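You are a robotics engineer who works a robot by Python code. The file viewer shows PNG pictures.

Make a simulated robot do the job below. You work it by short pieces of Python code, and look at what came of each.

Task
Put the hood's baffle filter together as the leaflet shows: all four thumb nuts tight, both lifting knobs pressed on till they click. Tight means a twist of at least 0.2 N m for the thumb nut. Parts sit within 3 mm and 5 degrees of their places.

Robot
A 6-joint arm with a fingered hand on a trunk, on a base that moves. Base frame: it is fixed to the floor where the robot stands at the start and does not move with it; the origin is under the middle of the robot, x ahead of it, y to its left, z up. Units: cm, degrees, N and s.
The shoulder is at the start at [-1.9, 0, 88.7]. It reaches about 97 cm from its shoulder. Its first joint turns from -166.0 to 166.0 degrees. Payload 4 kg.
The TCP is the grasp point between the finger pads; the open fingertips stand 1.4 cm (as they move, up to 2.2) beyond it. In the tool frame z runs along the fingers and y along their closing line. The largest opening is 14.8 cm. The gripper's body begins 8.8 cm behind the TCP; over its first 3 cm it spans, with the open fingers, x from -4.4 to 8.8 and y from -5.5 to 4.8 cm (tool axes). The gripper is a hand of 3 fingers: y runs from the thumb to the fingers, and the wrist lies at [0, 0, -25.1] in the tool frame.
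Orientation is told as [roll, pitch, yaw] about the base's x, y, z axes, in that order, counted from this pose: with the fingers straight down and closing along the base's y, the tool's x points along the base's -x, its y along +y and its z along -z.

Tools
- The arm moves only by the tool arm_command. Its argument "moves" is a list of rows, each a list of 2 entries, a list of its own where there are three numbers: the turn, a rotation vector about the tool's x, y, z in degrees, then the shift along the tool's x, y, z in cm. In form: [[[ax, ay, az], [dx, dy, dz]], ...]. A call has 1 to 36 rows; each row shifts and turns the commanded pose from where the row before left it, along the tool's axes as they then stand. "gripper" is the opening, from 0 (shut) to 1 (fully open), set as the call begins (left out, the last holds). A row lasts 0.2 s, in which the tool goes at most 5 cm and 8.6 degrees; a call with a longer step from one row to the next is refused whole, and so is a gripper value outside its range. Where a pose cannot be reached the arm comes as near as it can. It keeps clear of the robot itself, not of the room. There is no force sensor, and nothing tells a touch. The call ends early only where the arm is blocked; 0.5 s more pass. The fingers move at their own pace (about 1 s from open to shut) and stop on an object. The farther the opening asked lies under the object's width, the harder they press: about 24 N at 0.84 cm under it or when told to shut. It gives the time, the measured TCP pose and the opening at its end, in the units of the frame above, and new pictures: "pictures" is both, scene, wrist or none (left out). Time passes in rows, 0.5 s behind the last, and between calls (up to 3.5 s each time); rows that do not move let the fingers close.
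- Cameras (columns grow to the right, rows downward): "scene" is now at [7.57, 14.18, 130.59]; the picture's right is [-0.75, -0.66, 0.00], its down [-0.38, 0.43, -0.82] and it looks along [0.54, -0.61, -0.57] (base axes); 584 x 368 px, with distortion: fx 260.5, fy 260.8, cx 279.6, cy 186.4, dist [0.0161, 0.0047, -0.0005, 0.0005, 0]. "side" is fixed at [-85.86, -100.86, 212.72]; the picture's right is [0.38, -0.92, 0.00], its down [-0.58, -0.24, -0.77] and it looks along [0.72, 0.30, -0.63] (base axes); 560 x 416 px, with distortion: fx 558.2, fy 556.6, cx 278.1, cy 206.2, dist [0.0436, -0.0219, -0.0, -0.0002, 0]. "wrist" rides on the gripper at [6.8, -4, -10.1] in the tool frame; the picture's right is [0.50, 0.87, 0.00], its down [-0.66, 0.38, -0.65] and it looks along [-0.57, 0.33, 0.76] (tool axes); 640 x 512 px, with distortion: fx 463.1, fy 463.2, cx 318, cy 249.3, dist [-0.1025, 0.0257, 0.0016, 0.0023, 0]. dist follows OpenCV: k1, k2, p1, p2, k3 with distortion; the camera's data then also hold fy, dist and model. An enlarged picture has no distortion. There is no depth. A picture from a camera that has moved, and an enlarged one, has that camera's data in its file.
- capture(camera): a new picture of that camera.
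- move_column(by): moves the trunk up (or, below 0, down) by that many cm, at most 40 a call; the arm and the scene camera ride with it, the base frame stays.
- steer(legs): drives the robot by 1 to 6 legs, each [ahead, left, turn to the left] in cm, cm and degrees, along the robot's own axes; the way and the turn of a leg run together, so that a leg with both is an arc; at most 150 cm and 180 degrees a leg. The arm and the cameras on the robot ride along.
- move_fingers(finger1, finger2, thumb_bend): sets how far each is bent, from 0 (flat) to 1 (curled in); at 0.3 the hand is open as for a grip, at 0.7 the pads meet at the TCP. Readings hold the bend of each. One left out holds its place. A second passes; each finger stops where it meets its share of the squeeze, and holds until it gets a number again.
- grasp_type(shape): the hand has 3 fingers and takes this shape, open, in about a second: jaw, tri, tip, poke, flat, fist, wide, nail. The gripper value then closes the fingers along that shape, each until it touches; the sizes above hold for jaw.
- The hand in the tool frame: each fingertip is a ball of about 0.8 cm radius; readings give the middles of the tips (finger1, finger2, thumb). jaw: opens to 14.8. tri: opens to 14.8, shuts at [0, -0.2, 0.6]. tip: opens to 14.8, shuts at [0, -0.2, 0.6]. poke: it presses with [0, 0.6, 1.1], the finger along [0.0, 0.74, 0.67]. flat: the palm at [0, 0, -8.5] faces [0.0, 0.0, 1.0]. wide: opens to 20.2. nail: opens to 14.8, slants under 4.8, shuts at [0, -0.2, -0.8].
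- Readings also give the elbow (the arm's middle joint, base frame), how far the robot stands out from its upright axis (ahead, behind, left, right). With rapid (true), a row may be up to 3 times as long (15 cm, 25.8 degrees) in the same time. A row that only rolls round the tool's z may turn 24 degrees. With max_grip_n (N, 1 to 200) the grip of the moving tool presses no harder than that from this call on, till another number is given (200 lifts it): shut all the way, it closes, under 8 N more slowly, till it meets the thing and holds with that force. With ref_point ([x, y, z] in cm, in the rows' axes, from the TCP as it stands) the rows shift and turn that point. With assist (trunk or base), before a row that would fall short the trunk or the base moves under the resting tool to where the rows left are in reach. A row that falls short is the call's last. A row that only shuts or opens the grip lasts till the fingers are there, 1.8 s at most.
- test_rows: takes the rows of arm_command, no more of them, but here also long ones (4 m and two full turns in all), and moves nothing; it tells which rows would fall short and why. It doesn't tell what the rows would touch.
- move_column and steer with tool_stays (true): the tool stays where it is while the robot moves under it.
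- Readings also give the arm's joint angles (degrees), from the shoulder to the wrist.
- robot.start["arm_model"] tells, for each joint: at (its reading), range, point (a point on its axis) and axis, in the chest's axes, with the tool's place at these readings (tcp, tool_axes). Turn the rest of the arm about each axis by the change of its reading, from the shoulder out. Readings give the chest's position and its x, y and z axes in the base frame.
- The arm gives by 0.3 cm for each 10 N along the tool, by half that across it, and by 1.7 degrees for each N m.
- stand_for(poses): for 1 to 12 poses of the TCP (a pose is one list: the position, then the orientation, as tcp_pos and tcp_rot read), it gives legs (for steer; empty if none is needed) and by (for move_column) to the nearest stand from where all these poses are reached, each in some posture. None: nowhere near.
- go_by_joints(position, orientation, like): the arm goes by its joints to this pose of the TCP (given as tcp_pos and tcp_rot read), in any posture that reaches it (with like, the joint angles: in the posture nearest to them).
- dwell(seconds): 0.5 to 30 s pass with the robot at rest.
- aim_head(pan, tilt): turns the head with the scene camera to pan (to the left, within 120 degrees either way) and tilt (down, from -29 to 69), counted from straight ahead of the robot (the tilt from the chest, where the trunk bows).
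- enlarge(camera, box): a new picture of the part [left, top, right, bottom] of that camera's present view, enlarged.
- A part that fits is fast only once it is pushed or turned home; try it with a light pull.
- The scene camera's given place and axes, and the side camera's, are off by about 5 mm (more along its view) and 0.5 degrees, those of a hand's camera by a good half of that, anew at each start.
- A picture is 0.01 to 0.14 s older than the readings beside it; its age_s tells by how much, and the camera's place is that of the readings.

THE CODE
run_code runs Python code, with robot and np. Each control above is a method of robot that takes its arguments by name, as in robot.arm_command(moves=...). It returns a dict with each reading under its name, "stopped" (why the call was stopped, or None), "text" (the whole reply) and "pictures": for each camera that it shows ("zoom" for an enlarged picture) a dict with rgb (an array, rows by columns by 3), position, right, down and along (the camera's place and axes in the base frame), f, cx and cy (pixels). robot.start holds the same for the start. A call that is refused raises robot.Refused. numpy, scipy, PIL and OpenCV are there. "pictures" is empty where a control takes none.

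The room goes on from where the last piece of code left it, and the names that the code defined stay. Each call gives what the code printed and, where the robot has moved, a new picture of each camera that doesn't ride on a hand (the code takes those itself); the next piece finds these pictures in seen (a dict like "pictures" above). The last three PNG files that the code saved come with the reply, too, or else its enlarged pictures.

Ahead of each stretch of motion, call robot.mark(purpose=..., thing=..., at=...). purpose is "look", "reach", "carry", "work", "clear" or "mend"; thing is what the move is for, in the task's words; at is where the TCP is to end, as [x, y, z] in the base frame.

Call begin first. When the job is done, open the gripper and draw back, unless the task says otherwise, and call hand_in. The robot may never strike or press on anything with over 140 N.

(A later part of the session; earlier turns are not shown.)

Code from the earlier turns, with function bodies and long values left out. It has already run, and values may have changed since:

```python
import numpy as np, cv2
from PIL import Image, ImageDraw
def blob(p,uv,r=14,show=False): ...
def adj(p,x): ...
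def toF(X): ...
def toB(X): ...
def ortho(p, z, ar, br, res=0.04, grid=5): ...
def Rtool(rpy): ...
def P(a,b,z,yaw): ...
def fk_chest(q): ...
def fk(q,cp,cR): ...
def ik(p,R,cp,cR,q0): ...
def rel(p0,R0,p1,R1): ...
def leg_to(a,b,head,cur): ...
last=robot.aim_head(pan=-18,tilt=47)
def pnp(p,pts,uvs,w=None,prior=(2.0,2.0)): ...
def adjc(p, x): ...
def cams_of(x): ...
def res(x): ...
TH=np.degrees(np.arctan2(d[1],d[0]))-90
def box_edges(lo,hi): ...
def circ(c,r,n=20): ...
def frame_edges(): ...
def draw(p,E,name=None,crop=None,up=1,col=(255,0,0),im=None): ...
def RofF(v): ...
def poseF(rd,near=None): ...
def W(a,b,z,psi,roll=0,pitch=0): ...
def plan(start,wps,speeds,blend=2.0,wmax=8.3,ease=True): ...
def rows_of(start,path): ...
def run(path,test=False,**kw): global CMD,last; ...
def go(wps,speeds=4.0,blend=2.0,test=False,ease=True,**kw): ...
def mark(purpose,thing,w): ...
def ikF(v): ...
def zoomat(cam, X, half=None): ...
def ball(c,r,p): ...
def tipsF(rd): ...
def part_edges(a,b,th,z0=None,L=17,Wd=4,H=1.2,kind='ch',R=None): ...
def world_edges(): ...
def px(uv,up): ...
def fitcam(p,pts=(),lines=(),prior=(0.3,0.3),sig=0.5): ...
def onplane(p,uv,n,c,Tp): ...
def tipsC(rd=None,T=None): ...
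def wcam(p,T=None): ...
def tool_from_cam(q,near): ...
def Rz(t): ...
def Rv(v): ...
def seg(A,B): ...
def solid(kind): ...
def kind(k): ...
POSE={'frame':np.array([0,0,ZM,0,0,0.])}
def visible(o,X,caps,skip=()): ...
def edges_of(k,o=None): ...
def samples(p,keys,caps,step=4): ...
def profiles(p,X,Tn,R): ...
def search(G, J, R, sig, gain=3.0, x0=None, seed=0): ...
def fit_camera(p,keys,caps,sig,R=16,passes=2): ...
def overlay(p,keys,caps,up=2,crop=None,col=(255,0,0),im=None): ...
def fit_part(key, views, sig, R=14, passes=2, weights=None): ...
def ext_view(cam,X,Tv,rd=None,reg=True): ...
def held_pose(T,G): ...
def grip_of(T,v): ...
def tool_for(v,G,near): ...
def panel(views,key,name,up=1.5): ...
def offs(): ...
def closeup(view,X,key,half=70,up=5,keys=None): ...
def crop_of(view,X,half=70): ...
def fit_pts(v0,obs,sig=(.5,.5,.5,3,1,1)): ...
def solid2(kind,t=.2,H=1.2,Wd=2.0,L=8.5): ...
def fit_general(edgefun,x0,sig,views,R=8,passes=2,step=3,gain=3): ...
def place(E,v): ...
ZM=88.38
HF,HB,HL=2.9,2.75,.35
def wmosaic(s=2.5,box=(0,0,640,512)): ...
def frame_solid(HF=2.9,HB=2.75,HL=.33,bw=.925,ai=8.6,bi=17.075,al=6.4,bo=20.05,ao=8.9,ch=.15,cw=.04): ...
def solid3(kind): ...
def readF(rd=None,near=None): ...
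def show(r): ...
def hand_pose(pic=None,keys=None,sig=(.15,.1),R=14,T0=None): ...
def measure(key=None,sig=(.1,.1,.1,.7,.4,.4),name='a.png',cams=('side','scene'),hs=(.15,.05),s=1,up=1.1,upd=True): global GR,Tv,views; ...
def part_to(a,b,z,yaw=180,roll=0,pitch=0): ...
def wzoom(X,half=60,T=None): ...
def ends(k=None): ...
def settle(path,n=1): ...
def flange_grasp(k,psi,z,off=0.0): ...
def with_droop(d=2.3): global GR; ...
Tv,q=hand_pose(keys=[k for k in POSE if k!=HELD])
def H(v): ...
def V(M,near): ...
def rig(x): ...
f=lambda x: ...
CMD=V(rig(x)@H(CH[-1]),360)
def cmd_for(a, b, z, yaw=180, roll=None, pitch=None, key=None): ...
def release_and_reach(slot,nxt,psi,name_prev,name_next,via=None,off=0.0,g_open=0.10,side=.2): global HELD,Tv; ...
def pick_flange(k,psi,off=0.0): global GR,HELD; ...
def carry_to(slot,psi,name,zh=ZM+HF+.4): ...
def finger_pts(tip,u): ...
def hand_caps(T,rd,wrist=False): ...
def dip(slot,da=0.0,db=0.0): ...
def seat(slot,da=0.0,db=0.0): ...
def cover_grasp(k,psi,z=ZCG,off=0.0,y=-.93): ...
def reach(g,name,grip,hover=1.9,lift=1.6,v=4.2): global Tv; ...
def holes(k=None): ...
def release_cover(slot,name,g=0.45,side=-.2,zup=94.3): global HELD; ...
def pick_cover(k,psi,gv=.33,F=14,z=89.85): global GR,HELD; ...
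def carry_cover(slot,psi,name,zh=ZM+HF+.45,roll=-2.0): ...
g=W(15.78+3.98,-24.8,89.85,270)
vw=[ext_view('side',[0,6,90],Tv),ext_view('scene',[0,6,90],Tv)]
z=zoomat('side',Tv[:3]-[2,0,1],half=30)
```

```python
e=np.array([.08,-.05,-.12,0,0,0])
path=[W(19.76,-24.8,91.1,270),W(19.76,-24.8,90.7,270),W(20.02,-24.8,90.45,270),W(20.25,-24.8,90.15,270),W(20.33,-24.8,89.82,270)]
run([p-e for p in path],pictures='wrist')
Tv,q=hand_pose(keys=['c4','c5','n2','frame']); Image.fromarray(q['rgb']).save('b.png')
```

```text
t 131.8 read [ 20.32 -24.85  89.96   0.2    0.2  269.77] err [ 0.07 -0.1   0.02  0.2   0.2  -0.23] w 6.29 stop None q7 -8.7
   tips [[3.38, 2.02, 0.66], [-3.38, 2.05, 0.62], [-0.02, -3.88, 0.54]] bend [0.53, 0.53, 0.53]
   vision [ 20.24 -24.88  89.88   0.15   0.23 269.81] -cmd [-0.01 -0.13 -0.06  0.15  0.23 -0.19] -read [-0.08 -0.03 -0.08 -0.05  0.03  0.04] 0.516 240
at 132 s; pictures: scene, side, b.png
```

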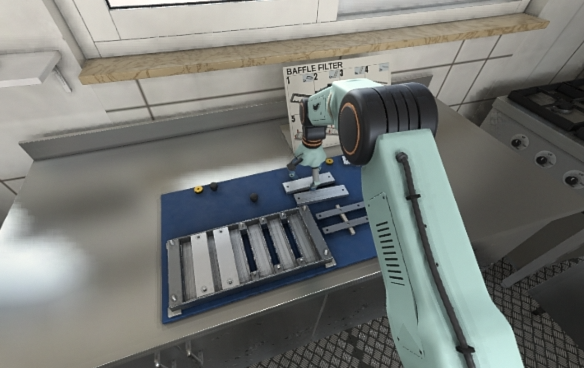

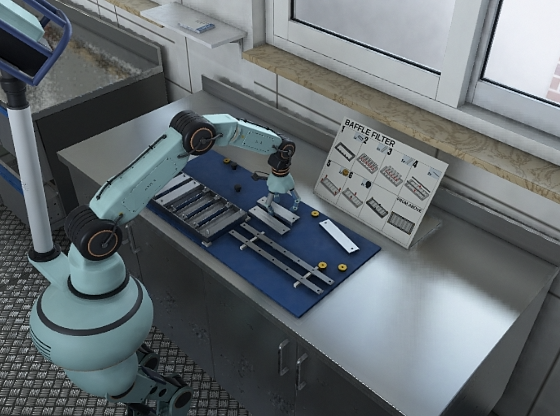

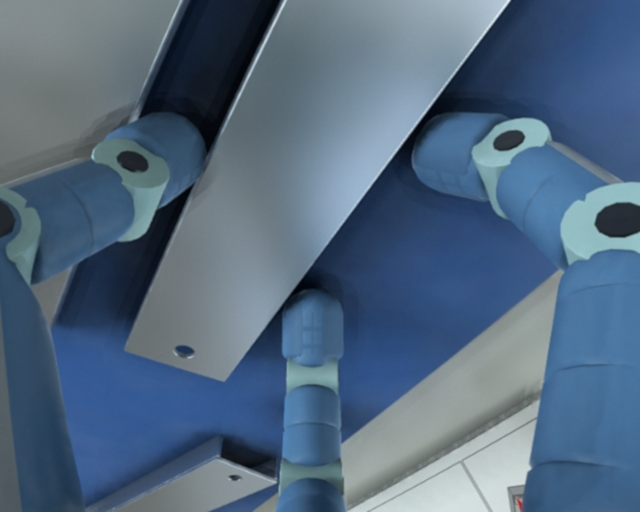

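```python
run([CMD.copy()]*3,gripper=.30,max_grip_n=12,pictures='wrist')
HELD='c3'; POSE['c3'][:2]=[Tv[0]-1.0,-24.8]; GR=grip_of(Tv,POSE['c3'])
measure(cams=('side',),sig=(.15,.15,.05,.5,.3,.7),up=.9,name='b.png')
def carry_cover(slot,psi,name,zh=ZM+HF+.45,roll=0.0):
    yaw=held_pose(W(0,0,0,psi),GR)[5]; yaw=180*np.round(yaw/180)
    hov=tool_for(np.array([0,slot,zh,0,0,yaw]),GR,psi); hov[4]=0; hov[3]=roll; hov[:3]-=[.12,0,0]
    mark('carry',name,hov-[0,0,1.7,0,0,0])
    l=CMD+[0,0,6.0,0,0,0]
    run(settle(plan(CMD,[l,hov+[0,0,3.0,0,0,0],hov],[1.6,3.6,1.1],blend=[2.5,1.5,0])),pictures='wrist')
    measure(s=1,sig=(.15,.15,.15,1.5,.7,.7),up=.9); ends(); holes()
GR=(np.array([GR[0][0],GR[0][1],1.5]),GR[1])
carry_cover(0,360,'third cover',zh=ZM+HF+.6)
```

```text
t 133.1 read [ 20.32 -24.86  89.93   0.3    0.2  269.77] err [ 0.07 -0.11 -0.01  0.3   0.2  -0.23] w 4.78 stop None q7 -8.7
   tips [[1.82, 1.52, 0.3], [-1.9, 1.53, 0.29], [-0.04, -3.29, 0.62]] bend [0.62, 0.62, 0.56]
   vision [ 20.29 -24.87  89.87   0.28   0.21 269.79] -cmd [ 0.04 -0.12 -0.07  0.28  0.21 -0.21] -read [-0.03 -0.01 -0.06 -0.02  0.01  0.02] 0.512 243
   rigid [ 19.3  -24.79  88.36  -0.13   0.02  89.95]
    side shift px [0.2 0.8] 0.73 1060
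   part c3 [ 19.49 -24.79  88.39  -2.08  -0.19  89.33] 0.734 [253]
   part c3 [ 19.42 -24.9   88.52  -2.81  -0.04  89.06] 0.706 [375, 254]
   grip [-0.04 -0.89  1.34]
t 137.3 read [ -0.18   1.    93.26   0.1   -0.2  360.47] err [-0.01  0.05 -0.08  0.1  -0.2  -0.25] w 4.81 stop None q7 -64.7
   tips [[2.18, 1.41, 0.37], [-2.18, 1.41, 0.47], [-0.04, -3.59, 0.57]] bend [0.61, 0.61, 0.55]
   vision [ -0.14   1.04  93.16   0.1   -0.32 360.6 ] -cmd [ 0.02  0.09 -0.18  0.1  -0.32 -0.12] -read [ 0.04  0.04 -0.1  -0.   -0.12  0.13] 0.565 817
   rigid [ -0.08   0.16  91.66  -2.63   0.49 179.87]
    side shift px [0.  0.5] 0.646 2027
    scene shift px [ 0.8 -1. ] 0.581 1120
   part c3 [ -0.15  -0.05  91.76  -1.31   0.99 179.94] 0.656 [275, 175]
   part c3 [ -0.15  -0.02  91.76  -1.92   1.   180.13] 0.621 [383, 275, 173]
   grip [ 0.02 -1.07  1.4 ]
   end [array([ 8.35,  1.99, 91.98]), array([ 8.36, -2.  , 91.85])]
   end [array([-8.65,  1.96, 91.68]), array([-8.64, -2.04, 91.55])]
   holes [array([ 7.23, -0.05, 93.24]), array([-7.57, -0.09, 92.98])]
at 137 s; pictures: scene, side, b.png, a.png
```

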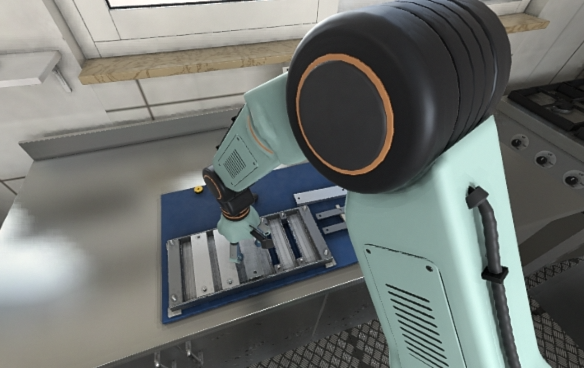

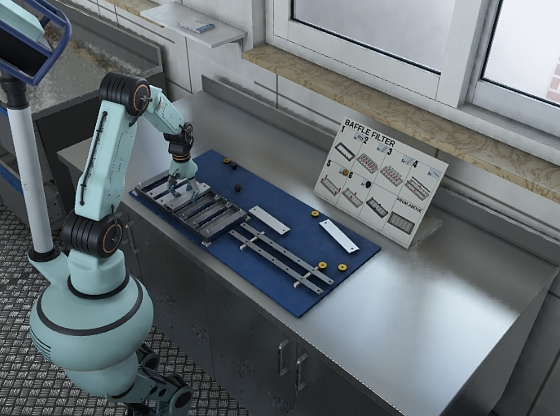

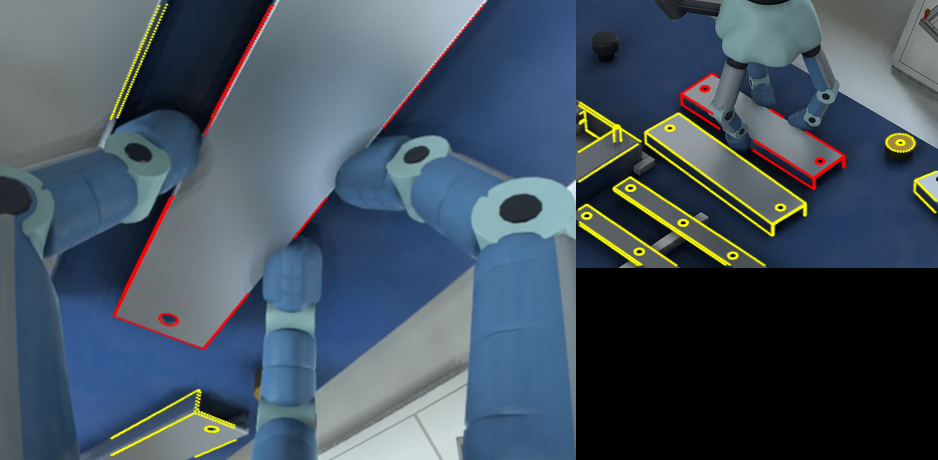

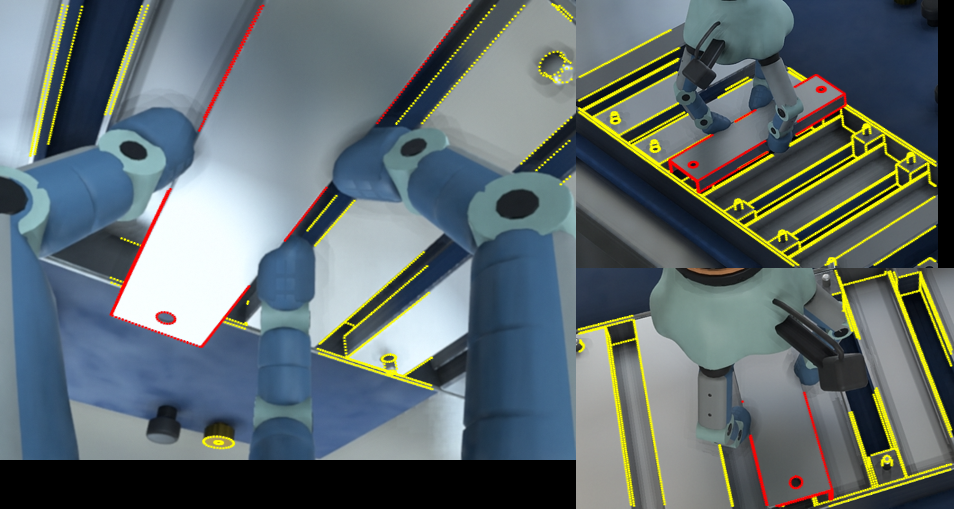

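```python
POSE[HELD][5]%=360; POSE[HELD][3]=-1.7; POSE[HELD][5]=180.05
p1=cmd_for(-0.03,0.0,91.74,180,roll=0)
run([(CMD+p1)/2,p1,p1],pictures='wrist'); measure(s=1,sig=(.1,.1,.1,1,.5,.5),up=.9); ends(); holes()
```

```text
t 137.9 read [  0.07   1.13  93.09  -1.8   -0.2  360.67] err [ 0.12  0.11 -0.2  -0.1  -0.22  0.03] w 4.81 stop None q7 -61.7
   tips [[2.18, 1.41, 0.37], [-2.18, 1.41, 0.47], [-0.04, -3.59, 0.57]] bend [0.61, 0.61, 0.55]
   vision [ -0.03   1.08  93.18  -1.86  -0.32 360.79] -cmd [ 0.02  0.06 -0.11 -0.16 -0.34  0.16] -read [-0.1  -0.05  0.09 -0.06 -0.12  0.13] 0.578 795
   rigid [  -0.03   -0.03   91.81    0.04    1.02 -179.65]
    side shift px [0.1 0.3] 0.644 2075
    scene shift px [ 0.6 -0.9] 0.584 1129
   part c3 [  -0.02   -0.08   91.79    0.16    0.94 -179.92] 0.657 [279, 185]
   part c3 [  -0.02   -0.03   91.81   -0.93    0.97 -179.6 ] 0.599 [382, 279, 184]
   grip [ 0.01 -1.06  1.4 ]
   end [array([ 8.46,  2.03, 91.98]), array([ 8.49, -1.97, 91.92])]
   end [array([-8.53,  1.91, 91.69]), array([-8.5 , -2.09, 91.63])]
   holes [array([ 7.36,  0.  , 93.28]), array([-7.44, -0.1 , 93.03])]
at 138 s; pictures: scene, side, a.png
```

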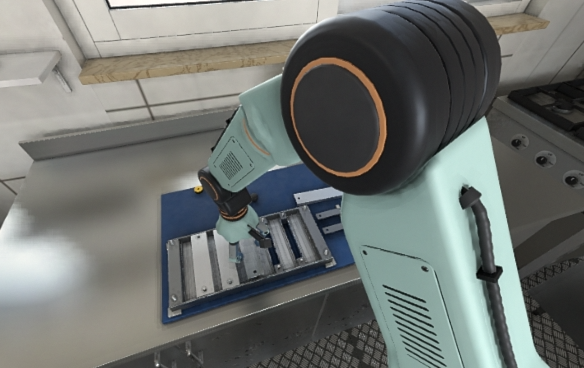

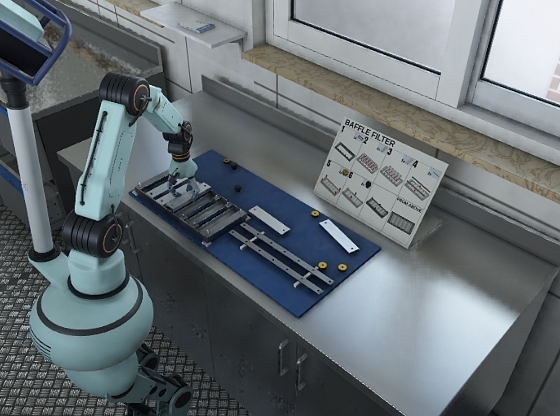

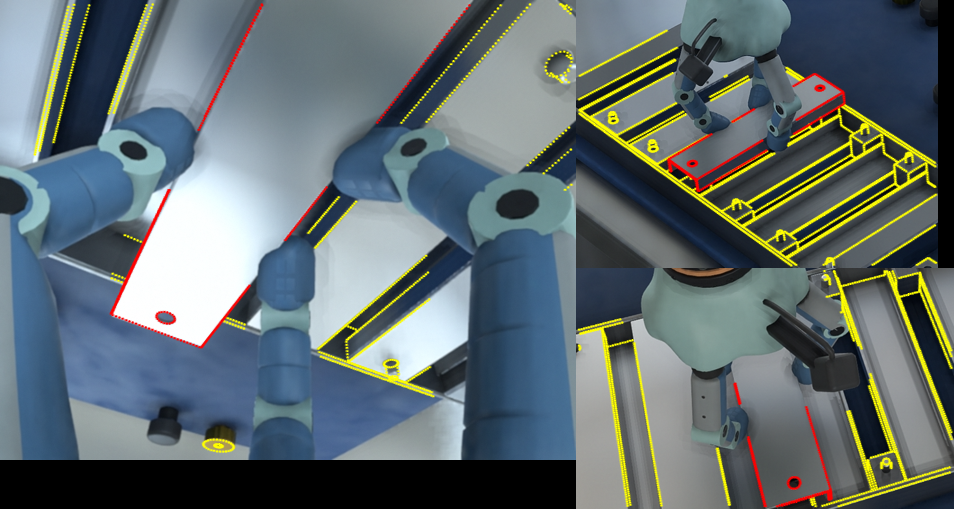

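```python
p1=CMD+[.04,.05,-.15,0,0,-.2]
go([p1,p1+[0,0,-.8,0,0,0]],[.15,.3],blend=0,ease=False,pictures='wrist'); measure(s=1,sig=(.1,.1,.1,1,1,.5),up=.9); ends(); holes()
```

```text
t 139.0 read [  0.05   1.03  92.2   -1.8   -0.2  360.67] err [ 0.06 -0.04 -0.14 -0.1  -0.22  0.23] w 4.81 stop None q7 -61.4
   tips [[2.16, 1.53, 0.5], [-2.18, 1.41, 0.47], [-0.04, -3.59, 0.57]] bend [0.61, 0.61, 0.55]
   vision [ -0.04   1.09  92.23  -1.87  -0.27 360.72] -cmd [-0.03  0.02 -0.11 -0.17 -0.29  0.28] -read [-0.09  0.06  0.03 -0.07 -0.07  0.05] 0.577 744
   rigid [  -0.03   -0.02   90.86   -0.92    0.92 -179.67]
    side shift px [0.  0.3] 0.654 1995
    scene shift px [ 0.4 -0.7] 0.594 1152
   part c3 [   0.08   -0.03   90.84    0.28    3.12 -179.92] 0.651 [262, 165]
   part c3 [   0.09   -0.01   90.84   -0.06    3.03 -179.7 ] 0.613 [372, 265, 166]
   grip [-0.11 -1.06  1.43]
   end [array([ 8.57,  2.03, 91.29]), array([ 8.59, -1.97, 91.29])]
   end [array([-8.41,  1.94, 90.39]), array([-8.38, -2.06, 90.39])]
   holes [array([ 7.41,  0.02, 92.58]), array([-7.37, -0.05, 91.8 ])]
at 139 s; pictures: scene, side, a.png
```

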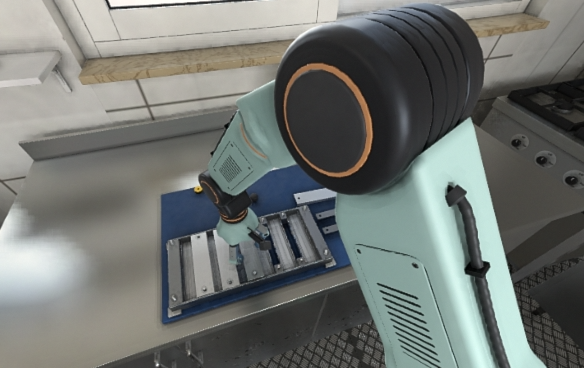

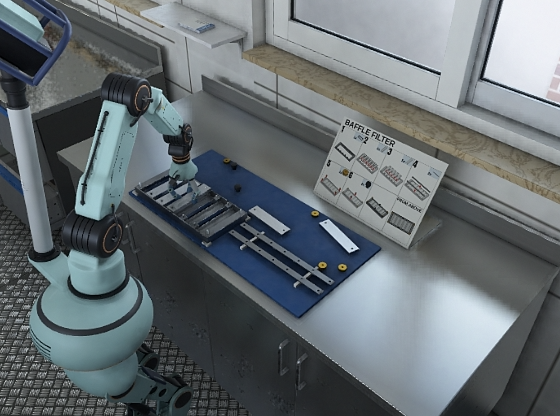

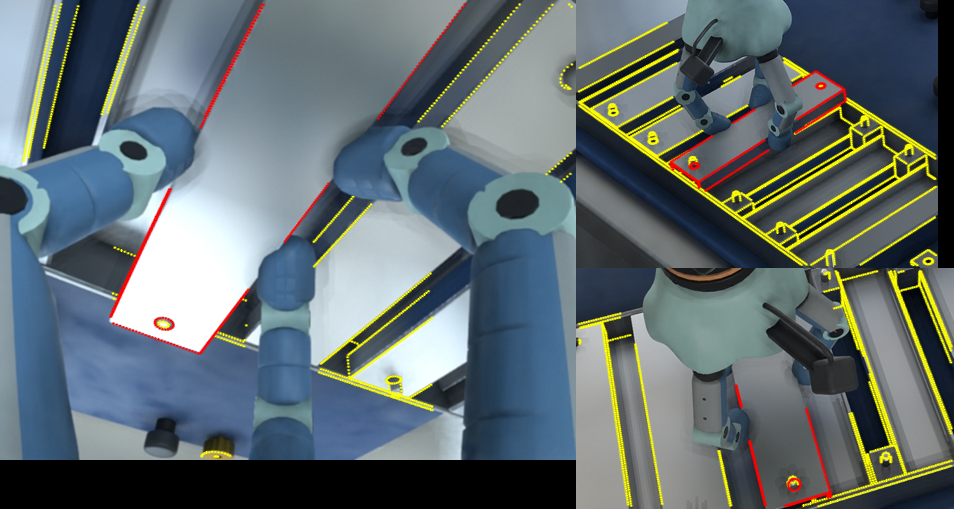

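```python
p1=CMD+[-.09,0,0,0,0,0]
run([p1,p1,p1+[0,0,-.25,0,0,0],p1+[0,0,-.5,0,0,0]],pictures='wrist'); measure(s=1,sig=(.1,.1,.1,1,1.5,.5),up=.9); ends(); holes()
```

```text
t 140.2 read [  0.01   1.05  91.73  -1.7   -0.2  360.57] err [ 0.11 -0.02 -0.11 -0.   -0.22  0.13] w 4.82 stop None q7 -61.4
   tips [[2.16, 1.53, 0.5], [-2.18, 1.41, 0.47], [-0.04, -3.59, 0.57]] bend [0.61, 0.61, 0.55]
   vision [ -0.16   1.03  91.7   -1.74  -0.2  360.6 ] -cmd [-0.06 -0.04 -0.14 -0.04 -0.22  0.16] -read [-0.17 -0.02 -0.03 -0.04 -0.    0.03] 0.574 747
   rigid [  -0.03   -0.07   90.31   -0.2     2.96 -179.82]
    side shift px [-0.   0.6] 0.66 2014
    scene shift px [ 1.1 -0.1] 0.596 1156
   part c3 [   0.04   -0.06   90.29    0.47    1.11 -180.01] 0.717 [253, 164]
   part c3 [   0.04   -0.06   90.29    0.6     1.05 -179.96] 0.654 [387, 253, 164]
   grip [-0.18 -1.05  1.44]
   end [array([ 8.53,  1.95, 90.42]), array([ 8.54, -2.05, 90.47])]
   end [array([-8.46,  1.93, 90.11]), array([-8.46, -2.07, 90.15])]
   holes [array([ 7.41, -0.04, 91.77]), array([-7.39, -0.05, 91.5 ])]
at 140 s; pictures: scene, side, a.png
```

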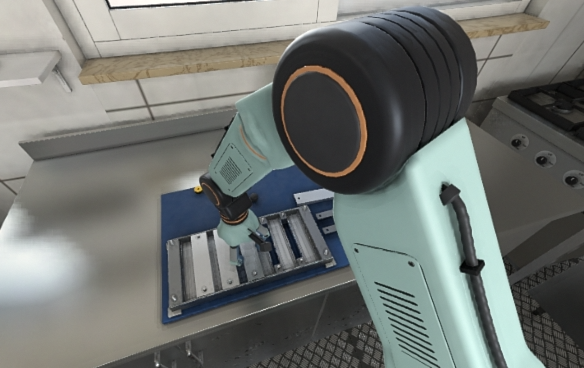

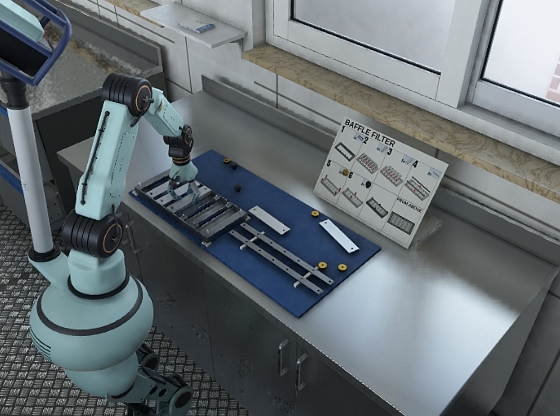

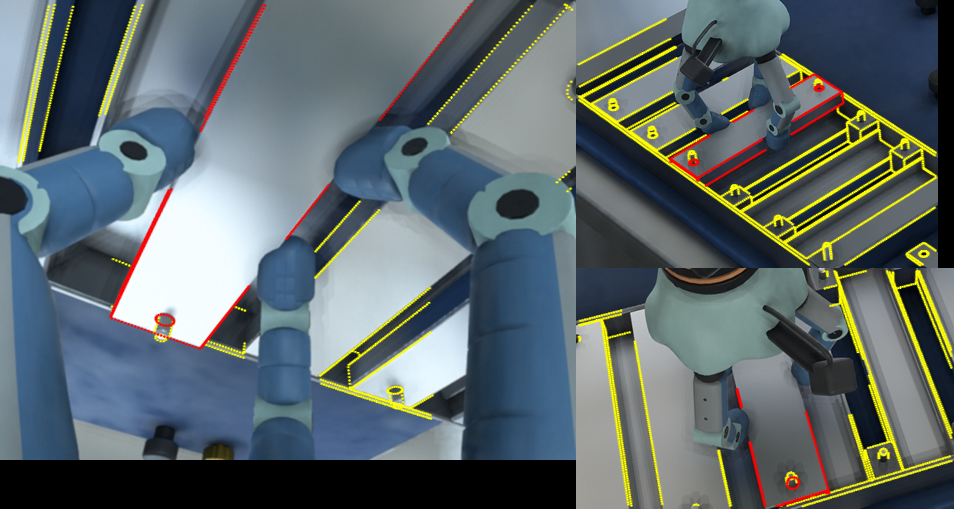

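```python
run([CMD+[0,.02,-.17,0,0,0],CMD+[0,.03,-.33,0,0,0]])
release_cover(0,'third cover',g=0.43,side=-.08)
reach(cover_grasp('c4',266.39),'fourth cover',0.466)
vw=[ext_view('side',[0,3,90],Tv),ext_view('scene',[0,3,90],Tv)]
for k in('c2','c3'):
    keep=POSE[k].copy(); fit_part(k,vw,[.05,.05,.1,.5,.5,.2]); POSE[k]=keep
vw=[ext_view('side',POSE['c4'][:3],Tv),ext_view('scene',POSE['c4'][:3],Tv)]
keep=POSE['c4'].copy(); fit_part('c4',vw,[.1,.1,.01,.01,.01,.5]); print(keep)
```

```text
t 140.9 read [  0.05   1.12  91.44  -1.7   -0.1  360.57] err [ 0.15  0.02 -0.07 -0.   -0.12  0.13] w 4.83 stop None q7 -61.4
   tips [[2.13, 1.48, 0.33], [-2.08, 1.48, 0.44], [-0.04, -3.59, 0.57]] bend [0.61, 0.61, 0.55]
t 143.0 read [ -0.17   0.81  94.26   0.    -0.1  360.67] err [-0.07 -0.21 -0.04  0.   -0.1   0.23] w 6.27 stop None q7 -65.0
   tips [[3.41, 2.03, 0.66], [-3.52, 1.97, 0.6], [0.03, -3.96, 0.57]] bend [0.52, 0.53, 0.53]
t 146.4 read [ 13.83 -26.59  91.66   0.2    0.1  266.37] err [ 0.09  0.04 -0.19  0.2   0.1  -0.02] w 6.82 stop None q7 -8.4
   tips [[3.54, 2.12, 0.6], [-3.59, 2.04, 0.64], [-0.06, -4.36, 0.64]] bend [0.51, 0.52, 0.52]
   vision [ 13.86 -26.56  91.64   0.22   0.05 266.28] -cmd [ 0.11  0.07 -0.21  0.22  0.05 -0.11] -read [ 0.03  0.03 -0.02  0.02 -0.05 -0.09] 0.602 706
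    side shift px [0.1 0.4] 0.646 2212
    scene shift px [ 0.7 -1.2] 0.529 1963
   part c2 [ -0.02   6.13  89.92  -0.27  -0.04 180.14] 0.713 [289, 352]
   part c3 [  0.02  -0.03  89.92   0.13   0.06 180.03] 0.735 [305, 390]
    side shift px [0.1 0.8] 0.682 1389
    scene shift px [-0.5 -0.6] 0.639 1183
   part c4 [ 12.82 -26.57  88.37  -0.     0.    86.41] 0.737 [276, 323]
[ 12.81499172 -26.56852669  88.38         0.           0.          86.37163301]
at 146 s; pictures: scene, side, a.png
```

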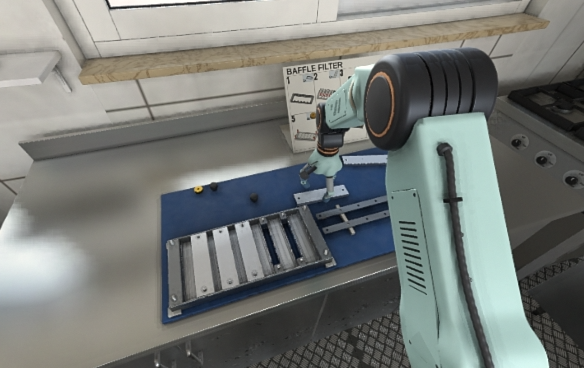

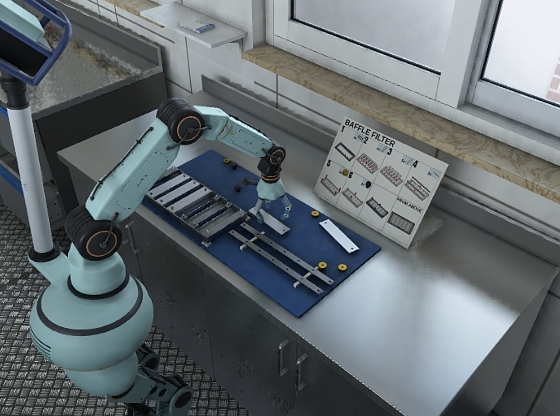

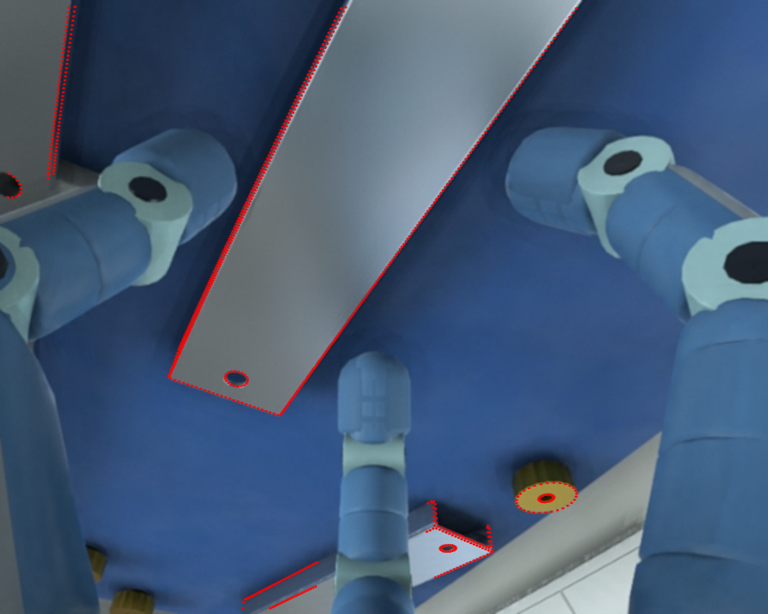

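```python
def pick_cover(k,psi,gv=.30,F=12,z=89.85):
    global HELD,GR
    e=Tv-CMD; e[3:]=0; e[2]=np.clip(e[2],-.1,.15)
    g=cover_grasp(k,psi,z)
    go([g-e+[0,0,1.2,0,0,0],g-e],[.7,.6],blend=0,ease=False)
    run([g-e]*3,gripper=gv,max_grip_n=F,pictures='wrist')
    HELD=k; GR=grip_of(g,POSE[k])
    measure(cams=('side',),sig=(.15,.15,.05,.5,.3,.7),up=.9,name=None)
    GR=(np.array([GR[0][0],-1.03,1.45]),grip_of(g,np.r_[0,0,0,0,0,POSE[k][5]])[1])
pick_cover('c4',266.39)
carry_cover(-6,360,'fourth cover',zh=ZM+HF+.5,roll=-1)
```

```text
t 147.5 read [ 13.67 -26.81  89.78   0.2    0.1  266.37] err [ 0.04 -0.12 -0.17  0.2   0.1  -0.02] w 6.82 stop None q7 -8.8
   tips [[3.54, 2.12, 0.6], [-3.59, 2.04, 0.64], [-0.06, -4.36, 0.64]] bend [0.51, 0.52, 0.52]
t 148.8 read [ 13.67 -26.81  89.77   0.2    0.1  266.37] err [ 0.04 -0.12 -0.18  0.2   0.1  -0.02] w 4.95 stop None q7 -8.7
   tips [[1.92, 1.67, 0.32], [-1.99, 1.61, 0.32], [0.03, -3.45, 0.57]] bend [0.62, 0.62, 0.55]
   vision [ 13.64 -26.76  89.81   0.2    0.1  266.34] -cmd [ 0.01 -0.07 -0.14  0.2   0.1  -0.05] -read [-0.03  0.05  0.04  0.    0.   -0.03] 0.507 240
   rigid [ 12.72 -26.7   88.34  -0.2   -0.1   86.36]
    side shift px [0.2 0.6] 0.673 1107
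   part c4 [ 12.8  -26.52  88.36  -1.7   -0.27  86.06] 0.712 [256]
   part c4 [ 12.7  -26.64  88.5   -2.25  -0.13  85.88] 0.677 [385, 258]
   grip [ 0.05 -0.95  1.31]
t 152.9 read [  0.01  -5.04  92.97  -1.2   -0.1  360.57] err [ 0.09 -0.07 -0.26 -0.2  -0.1   0.06] w 4.69 stop None q7 -70.9
   tips [[1.84, 1.67, 0.41], [-1.93, 1.65, 0.33], [0.03, -3.45, 0.57]] bend [0.62, 0.62, 0.56]
   vision [ -0.04  -4.9   92.86  -1.32  -0.01 360.34] -cmd [ 0.03  0.07 -0.37 -0.32 -0.01 -0.17] -read [-0.05  0.14 -0.11 -0.12  0.09 -0.23] 0.543 722
   rigid [ -0.09  -5.96  91.44   1.32   0.02 179.83]
    side shift px [0.2 0.2] 0.647 1929
    scene shift px [-0.8  0.3] 0.503 1069
   part c4 [ -0.08  -5.94  91.5   -0.52   0.65 180.16] 0.701 [276, 184]
   part c4 [ -0.07  -5.88  91.5   -1.64   0.68 180.24] 0.604 [376, 276, 183]
   grip [ 0.04 -0.95  1.39]
   end [array([ 8.42, -3.84, 91.66]), array([ 8.44, -7.84, 91.54])]
   end [array([-8.58, -3.91, 91.46]), array([-8.56, -7.91, 91.34])]
   holes [array([ 7.31, -5.88, 92.94]), array([-7.49, -5.95, 92.76])]
at 153 s; pictures: scene, side, a.png
```

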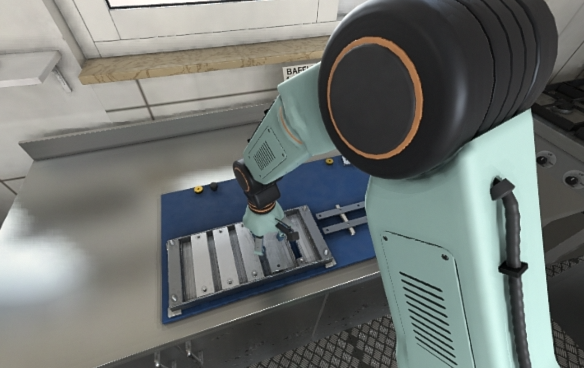

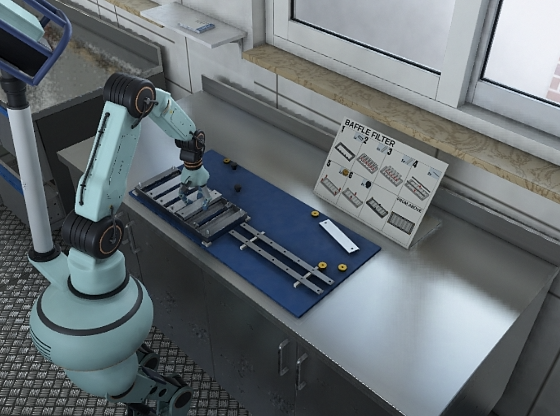

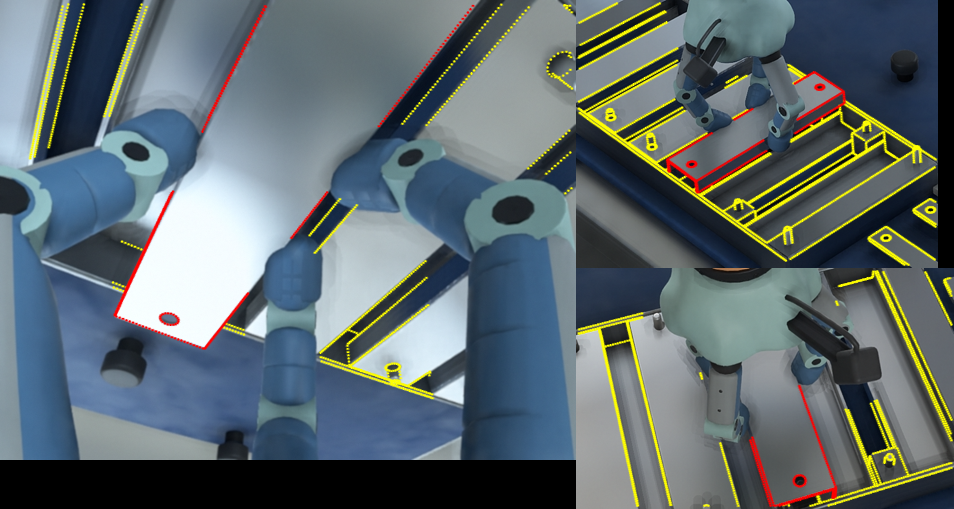

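```python
POSE['c2'][1]=6.1; POSE['c3'][1]=-.03; POSE['c1'][0]=.05
POSE[HELD]=np.array([-.08,-5.91,91.5,-1.1,.66,180.2])
p1=cmd_for(-0.02,-6.0,91.45,180,roll=-.3)
run([p1,p1],pictures='wrist'); measure(s=1,sig=(.1,.1,.1,1,.5,.5),up=.9); ends(); holes()
```

```text
t 153.5 read [  0.11  -5.05  92.9   -1.6    0.2  359.97] err [ 0.12 -0.02 -0.27  0.2   0.2  -0.33] w 4.72 stop None q7 -69.7
   tips [[1.82, 1.64, 0.24], [-1.76, 1.58, 0.33], [0.03, -3.45, 0.57]] bend [0.63, 0.62, 0.56]
   vision [  0.03  -5.07  92.83  -1.63   0.06 359.99] -cmd [ 0.05 -0.03 -0.34  0.17  0.06 -0.31] -read [-0.08 -0.02 -0.07 -0.03 -0.14  0.02] 0.574 706
   rigid [ -0.    -6.05  91.47  -1.33   0.6  179.9 ]
    side shift px [0.2 0.2] 0.672 1923
    scene shift px [ 0.2 -0.6] 0.579 1069
   part c4 [ -0.07  -6.05  91.47  -0.3    0.46 179.57] 0.7 [275, 182]
   part c4 [ -0.06  -6.02  91.48  -0.83   0.49 179.69] 0.634 [375, 275, 183]
   grip [ 0.09 -0.92  1.38]
   end [array([ 8.45, -4.07, 91.58]), array([ 8.43, -8.07, 91.52])]
   end [array([-8.55, -3.98, 91.44]), array([-8.57, -7.98, 91.38])]
   holes [array([ 7.33, -6.08, 92.89]), array([-7.47, -6.  , 92.77])]
at 154 s; pictures: scene, side, a.png
```

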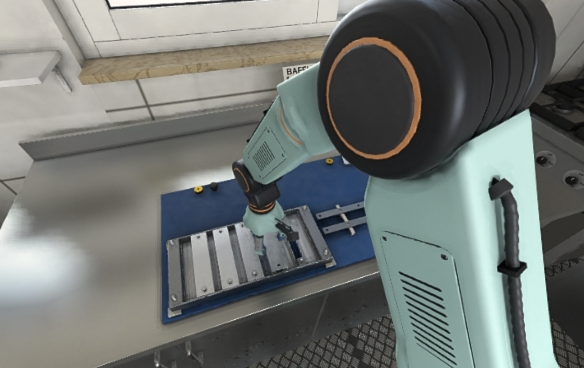

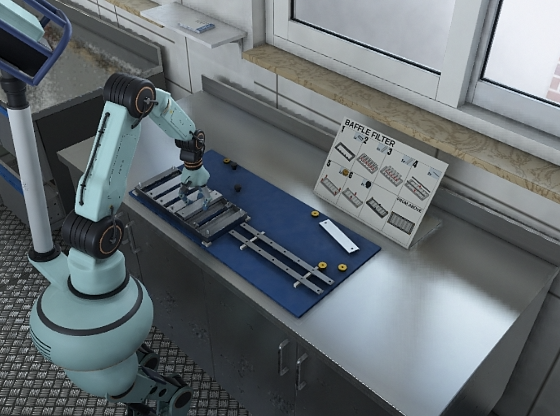

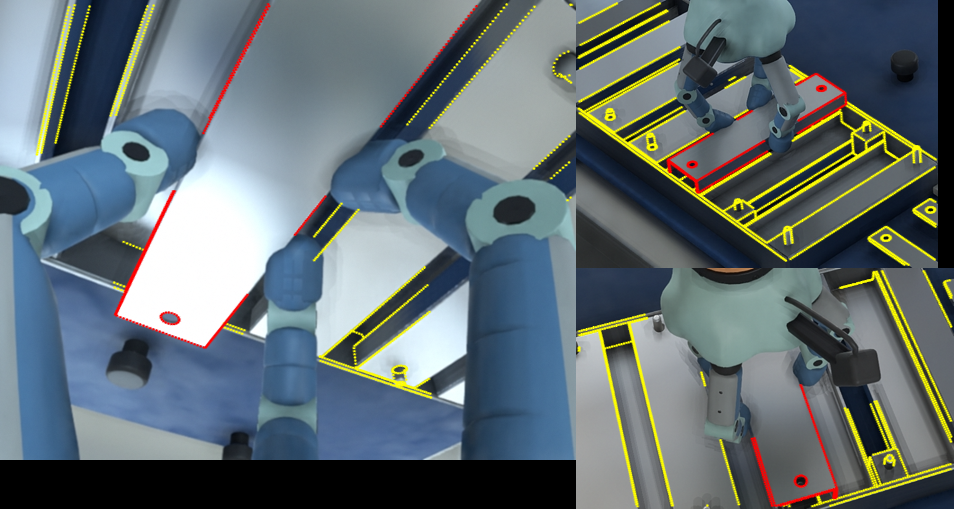

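```python
p1=CMD+[.06,.03,-.05,0,0,.2]
run([p1,p1+[0,0,-.25,0,0,0],p1+[0,0,-.55,0,0,0],p1+[0,0,-.85,0,0,0]],pictures='wrist'); measure(s=1,sig=(.1,.1,.1,1,1.5,.5),up=.9); ends(); holes()
```

```text
t 154.8 read [  0.13  -4.94  92.14  -1.5    0.1  360.57] err [ 0.08  0.07 -0.13  0.3   0.1   0.07] w 4.74 stop None q7 -70.0
   tips [[1.76, 1.59, 0.4], [-1.76, 1.58, 0.33], [0.03, -3.45, 0.57]] bend [0.62, 0.62, 0.56]
   vision [  0.08  -5.01  92.03  -1.63   0.08 360.5 ] -cmd [ 0.03 -0.01 -0.23  0.17  0.08  0.  ] -read [-0.05 -0.08 -0.11 -0.13 -0.02 -0.07] 0.579 715
   rigid [  -0.01   -5.97   90.68   -0.83    0.47 -179.8 ]
    side shift px [0.  0.6] 0.679 1809
    scene shift px [0.6 0.6] 0.576 1102
   part c4 [   0.04   -5.97   90.65   -0.18    0.87 -179.74] 0.654 [261, 178]
   part c4 [   0.04   -5.97   90.66   -0.24    0.96 -179.78] 0.623 [375, 261, 177]
   grip [ 0.05 -0.92  1.39]
   end [array([ 8.53, -3.94, 90.81]), array([ 8.54, -7.94, 90.8 ])]
   end [array([-8.47, -4.01, 90.53]), array([-8.45, -8.01, 90.51])]
   holes [array([ 7.41, -5.95, 92.14]), array([-7.38, -6.01, 91.89])]
at 155 s; pictures: scene, side, a.png
```

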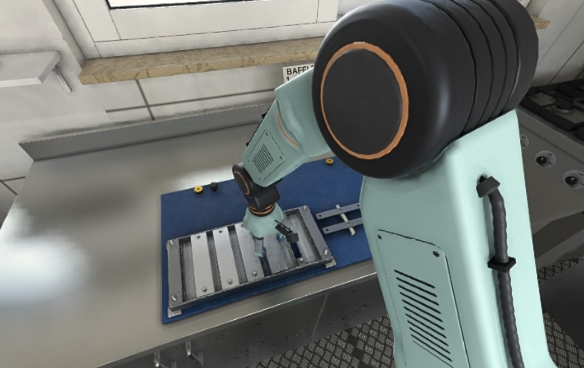

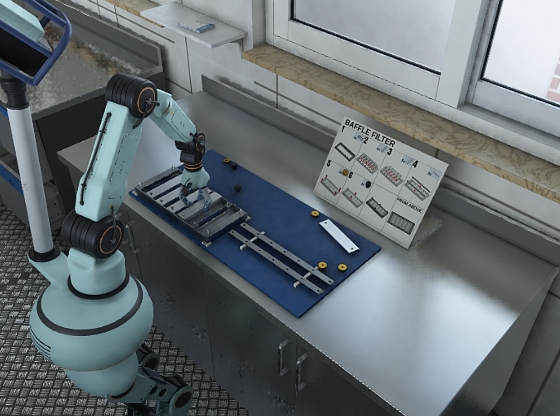

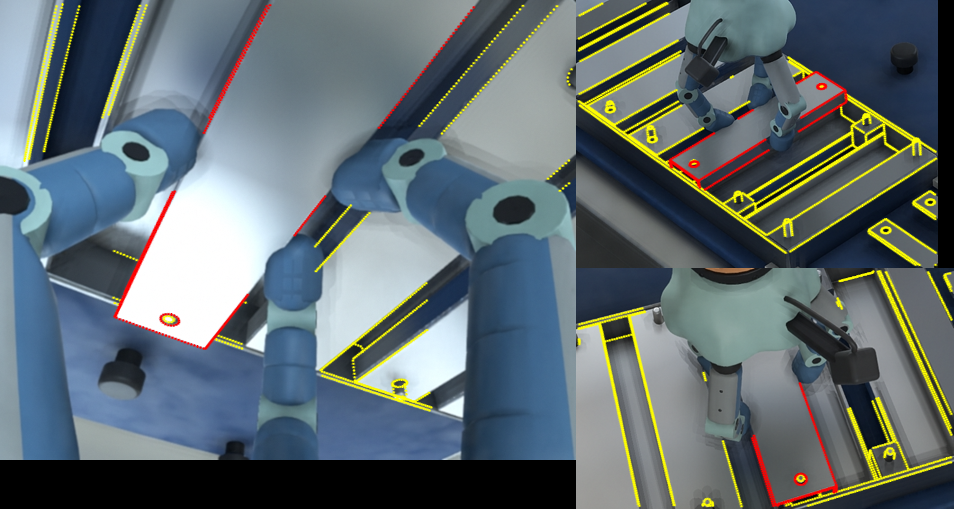

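```python
run([CMD+[-.02,0,-.25,0,0,0],CMD+[-.03,0,-.5,0,0,0],CMD+[-.03,0,-.7,0,0,0]])
print('read part z',held_pose(readF(),GR).round(2))
release_cover(-6,'fourth cover',g=0.42,side=-.05,zup=96.3)
def step_to(a,b,name):
    global CMD,last
    cur=last['robot x, y, heading']; L=leg_to(a,b,cur[2],cur); print(L)
    mark('reach',name,CMD+[L[0],L[1],0,0,0,0])
    last=robot.steer(legs=[L]); new=last['robot x, y, heading']
    def B(c): M=np.eye(4); M[:3,:3]=Rz(c[2]-TH); M[:3,3]=toF([c[0],c[1],0]); return M
    CMD=V(B(new)@np.linalg.inv(B(cur))@H(CMD),CMD[5]); print(cur,new,toF([new[0],new[1],0]).round(2)); show(last)
step_to(-40.2,-27.5,'fifth cover (side-step)')
g=cover_grasp('c5',254.87); print(g,ikF(g),ikF(g+[0,0,6,0,0,0]),ikF(W(26.26,-35.72,90,270)),ikF(W(7.4,18.6,93,270)))
```

```text
t 155.8 read [ -0.02  -5.05  91.51  -1.5    0.1  360.57] err [-0.04 -0.04 -0.06  0.3   0.1   0.07] w 4.74 stop None q7 -69.8
   tips [[1.85, 1.61, 0.29], [-1.93, 1.65, 0.26], [0.03, -3.45, 0.57]] bend [0.62, 0.62, 0.56]
read part z [  -0.06   -6.01   90.14   -0.38    0.94 -179.71]
t 158.3 read [  0.09  -5.08  96.1   -0.2    0.   360.57] err [ 0.07 -0.03 -0.2  -0.2   0.    0.07] w 6.24 stop None q7 -73.4
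   tips [[3.27, 2.07, 0.63], [-3.26, 1.94, 0.65], [-0.03, -3.96, 0.59]] bend [0.53, 0.54, 0.53]
[0.059708242723135956, -11.897197388778402, 0.0]
[0.74, -12.52, -21.0] [-3.73, -23.87, -20.6] [-40.36 -27.8    0.  ]
t 160.4 read [  0.23 -16.96  96.24  -0.2    0.1  360.57] err [ 0.38  0.01 -0.06 -0.2   0.1  -0.33] w 6.24 stop None q7 -73.4
   tips [[3.27, 2.07, 0.63], [-3.26, 1.94, 0.65], [-0.03, -3.96, 0.59]] bend [0.53, 0.54, 0.53]
[ 23.88395727 -49.00232558  89.95         0.           0.         254.87      ] (array([18.3, 60.7,  0. , 42.7,  2.4, 69.6, -3.6]), np.float64(0.0)) (array([18.5, 57.2,  0. , 40. ,  2.4, 75.9, -3.5]), np.float64(0.0)) (array([ 7. , 59. ,  0. , 45.5,  1. , 68.1, -7. ]), np.float64(0.0)) (array([-43.2,  55.9,   0. ,  50.8,  -5.4,  68. ,  45.2]), np.float64(0.0))
at 160 s; pictures: scene, side
```

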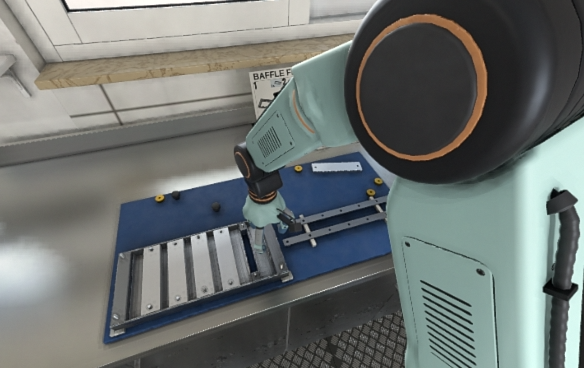

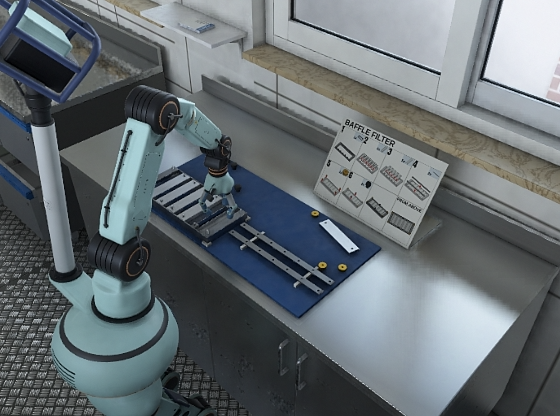

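```python
last['pictures']={}
Tv,q=hand_pose(sig=(.2,.1)); print(last['chest axes'],last['chest position'])
CMD=W(Tv[0],Tv[1],Tv[2]+.03,360.5)
reach(cover_grasp('c5',254.87),'fifth cover',0.466,lift=0)
vw=[ext_view('side',[0,-3,90],Tv),ext_view('scene',[0,-3,90],Tv)]
for k in('c2','c3','c4'):
    keep=POSE[k].copy(); fit_part(k,vw,[.05,.05,.1,.5,.5,.2]); keep[:2]=POSE[k][:2]; POSE[k]=keep
```

```text
vision [  0.12 -17.03  96.14  -0.17  -0.05 360.61] -cmd [ 0.27 -0.06 -0.16 -0.17 -0.05 -0.29] -read [-0.11 -0.07 -0.1   0.03 -0.15  0.04] 0.53 1271
[[0.927, -0.3524, -0.1284], [0.3554, 0.9347, 0.0003], [0.12, -0.0459, 0.9917]] [-8.53, -21.91, 113.26]
t 163.9 read [ 23.9  -49.26  91.92   0.    -0.4  254.97] err [ 0.02 -0.26  0.07  0.   -0.4   0.1 ] w 6.87 stop None q7 -3.2
   tips [[3.61, 1.98, 0.62], [-3.66, 2.11, 0.58], [-0.09, -4.2, 0.61]] bend [0.52, 0.51, 0.51]
   vision [ 24.09 -49.27  91.82  -0.22  -0.36 254.99] -cmd [ 0.21 -0.27 -0.03 -0.22 -0.36  0.12] -read [ 0.19 -0.   -0.1  -0.22  0.04  0.03] 0.7 386
    side shift px [0.4 0.3] 0.746 582
    scene shift px [-0.   0.3] 0.549 1883
   part c2 [  0.05   6.09  89.87  -0.01   0.2  180.03] 0.652 [0, 284]
   part c3 [  0.07   0.04  89.97   0.08   0.08 180.09] 0.604 [0, 338]
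   part c4 [  0.    -5.96  89.92  -0.89   0.18 179.99] 0.664 [0, 372]
at 164 s; pictures: scene, side, a.png
```

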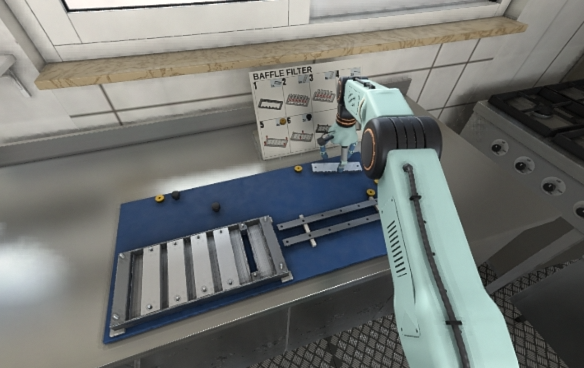

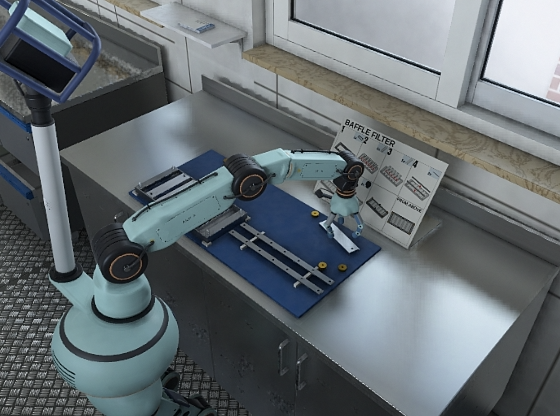

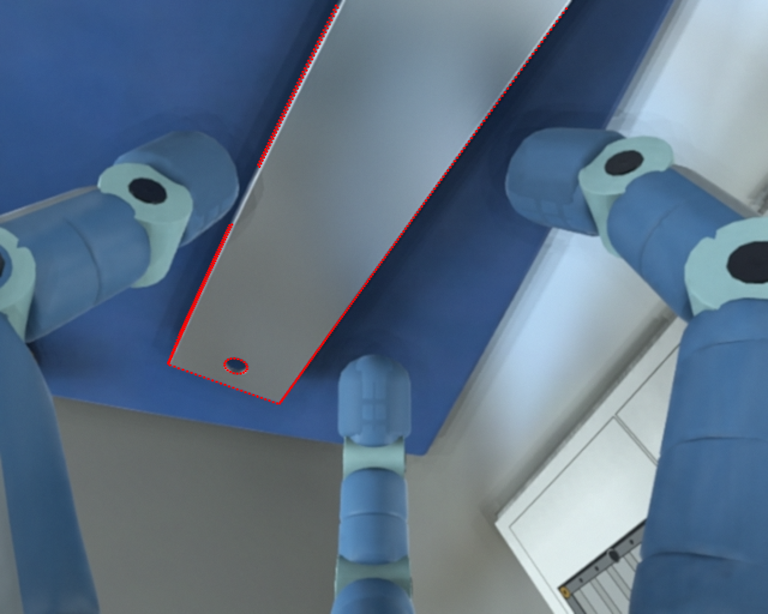

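```python
pick_cover('c5',254.87)
carry_cover(-12,360,'fifth cover',zh=ZM+HF+.5,roll=-1.5)
```

```text
t 165.1 read [ 23.77 -48.96  90.09   0.1   -0.4  255.07] err [ 0.09 -0.23  0.21  0.1  -0.4   0.2 ] w 6.87 stop None q7 -3.1
   tips [[3.61, 1.98, 0.62], [-3.66, 2.11, 0.58], [-0.09, -4.2, 0.61]] bend [0.52, 0.51, 0.51]
t 166.6 read [ 23.76 -49.    90.08   0.1   -0.4  255.07] err [ 0.08 -0.26  0.2   0.1  -0.4   0.2 ] w 4.85 stop None q7 -3.1
   tips [[2.1, 1.52, 0.37], [-2.14, 1.39, 0.41], [0.06, -3.45, 0.57]] bend [0.61, 0.61, 0.56]
   vision [ 23.76 -49.    90.08   0.1   -0.4  255.07] -cmd [ 0.08 -0.26  0.2   0.1  -0.4   0.2 ] -read [ 0. -0.  0.  0.  0.  0.] 0 0
   rigid [ 22.86 -48.77  88.61  -0.1    0.4   75.04]
    side shift px [0.5 0.6] 0.864 329
   part c5 [ 22.71 -48.82  88.59  -0.64   0.02  74.97] 0.718 [257]
   part c5 [ 22.79 -48.79  88.53  -1.41   0.01  74.9 ] 0.68 [374, 257]
   grip [-0.04 -0.99  1.55]
t 171.0 read [  0.05 -10.92  93.11  -1.8    0.1  360.07] err [ 0.2   0.05 -0.12 -0.3   0.1   0.1 ] w 4.72 stop None q7 -61.3
   tips [[1.79, 1.52, 0.29], [-1.84, 1.58, 0.36], [0.06, -3.45, 0.57]] bend [0.62, 0.62, 0.56]
   vision [  0.04 -10.91  93.08  -1.91   0.07 360.13] -cmd [ 0.2   0.06 -0.15 -0.41  0.07  0.16] -read [-0.    0.01 -0.03 -0.11 -0.03  0.07] 0.538 614
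   rigid [   0.08  -11.99   91.67    1.91   -0.08 -179.84]
    side shift px [-0.3  0.7] 0.672 1533
    scene shift px [-0.4 -0.7] 0.574 850
   part c5 [   0.05  -11.88   91.51   -0.74   -0.4  -180.23] 0.711 [279, 169]
   part c5 [   0.06  -11.85   91.51   -1.32   -0.44 -180.08] 0.659 [366, 279, 167]
   grip [-0.01 -0.88  1.6 ]
   end [array([ 8.56, -9.86, 91.49]), array([  8.55, -13.86,  91.4 ])]
   end [array([-8.44, -9.84, 91.62]), array([ -8.45, -13.84,  91.53])]
   holes [array([  7.47, -11.89,  92.8 ]), array([ -7.33, -11.87,  92.92])]
at 171 s; pictures: scene, side, a.png
```

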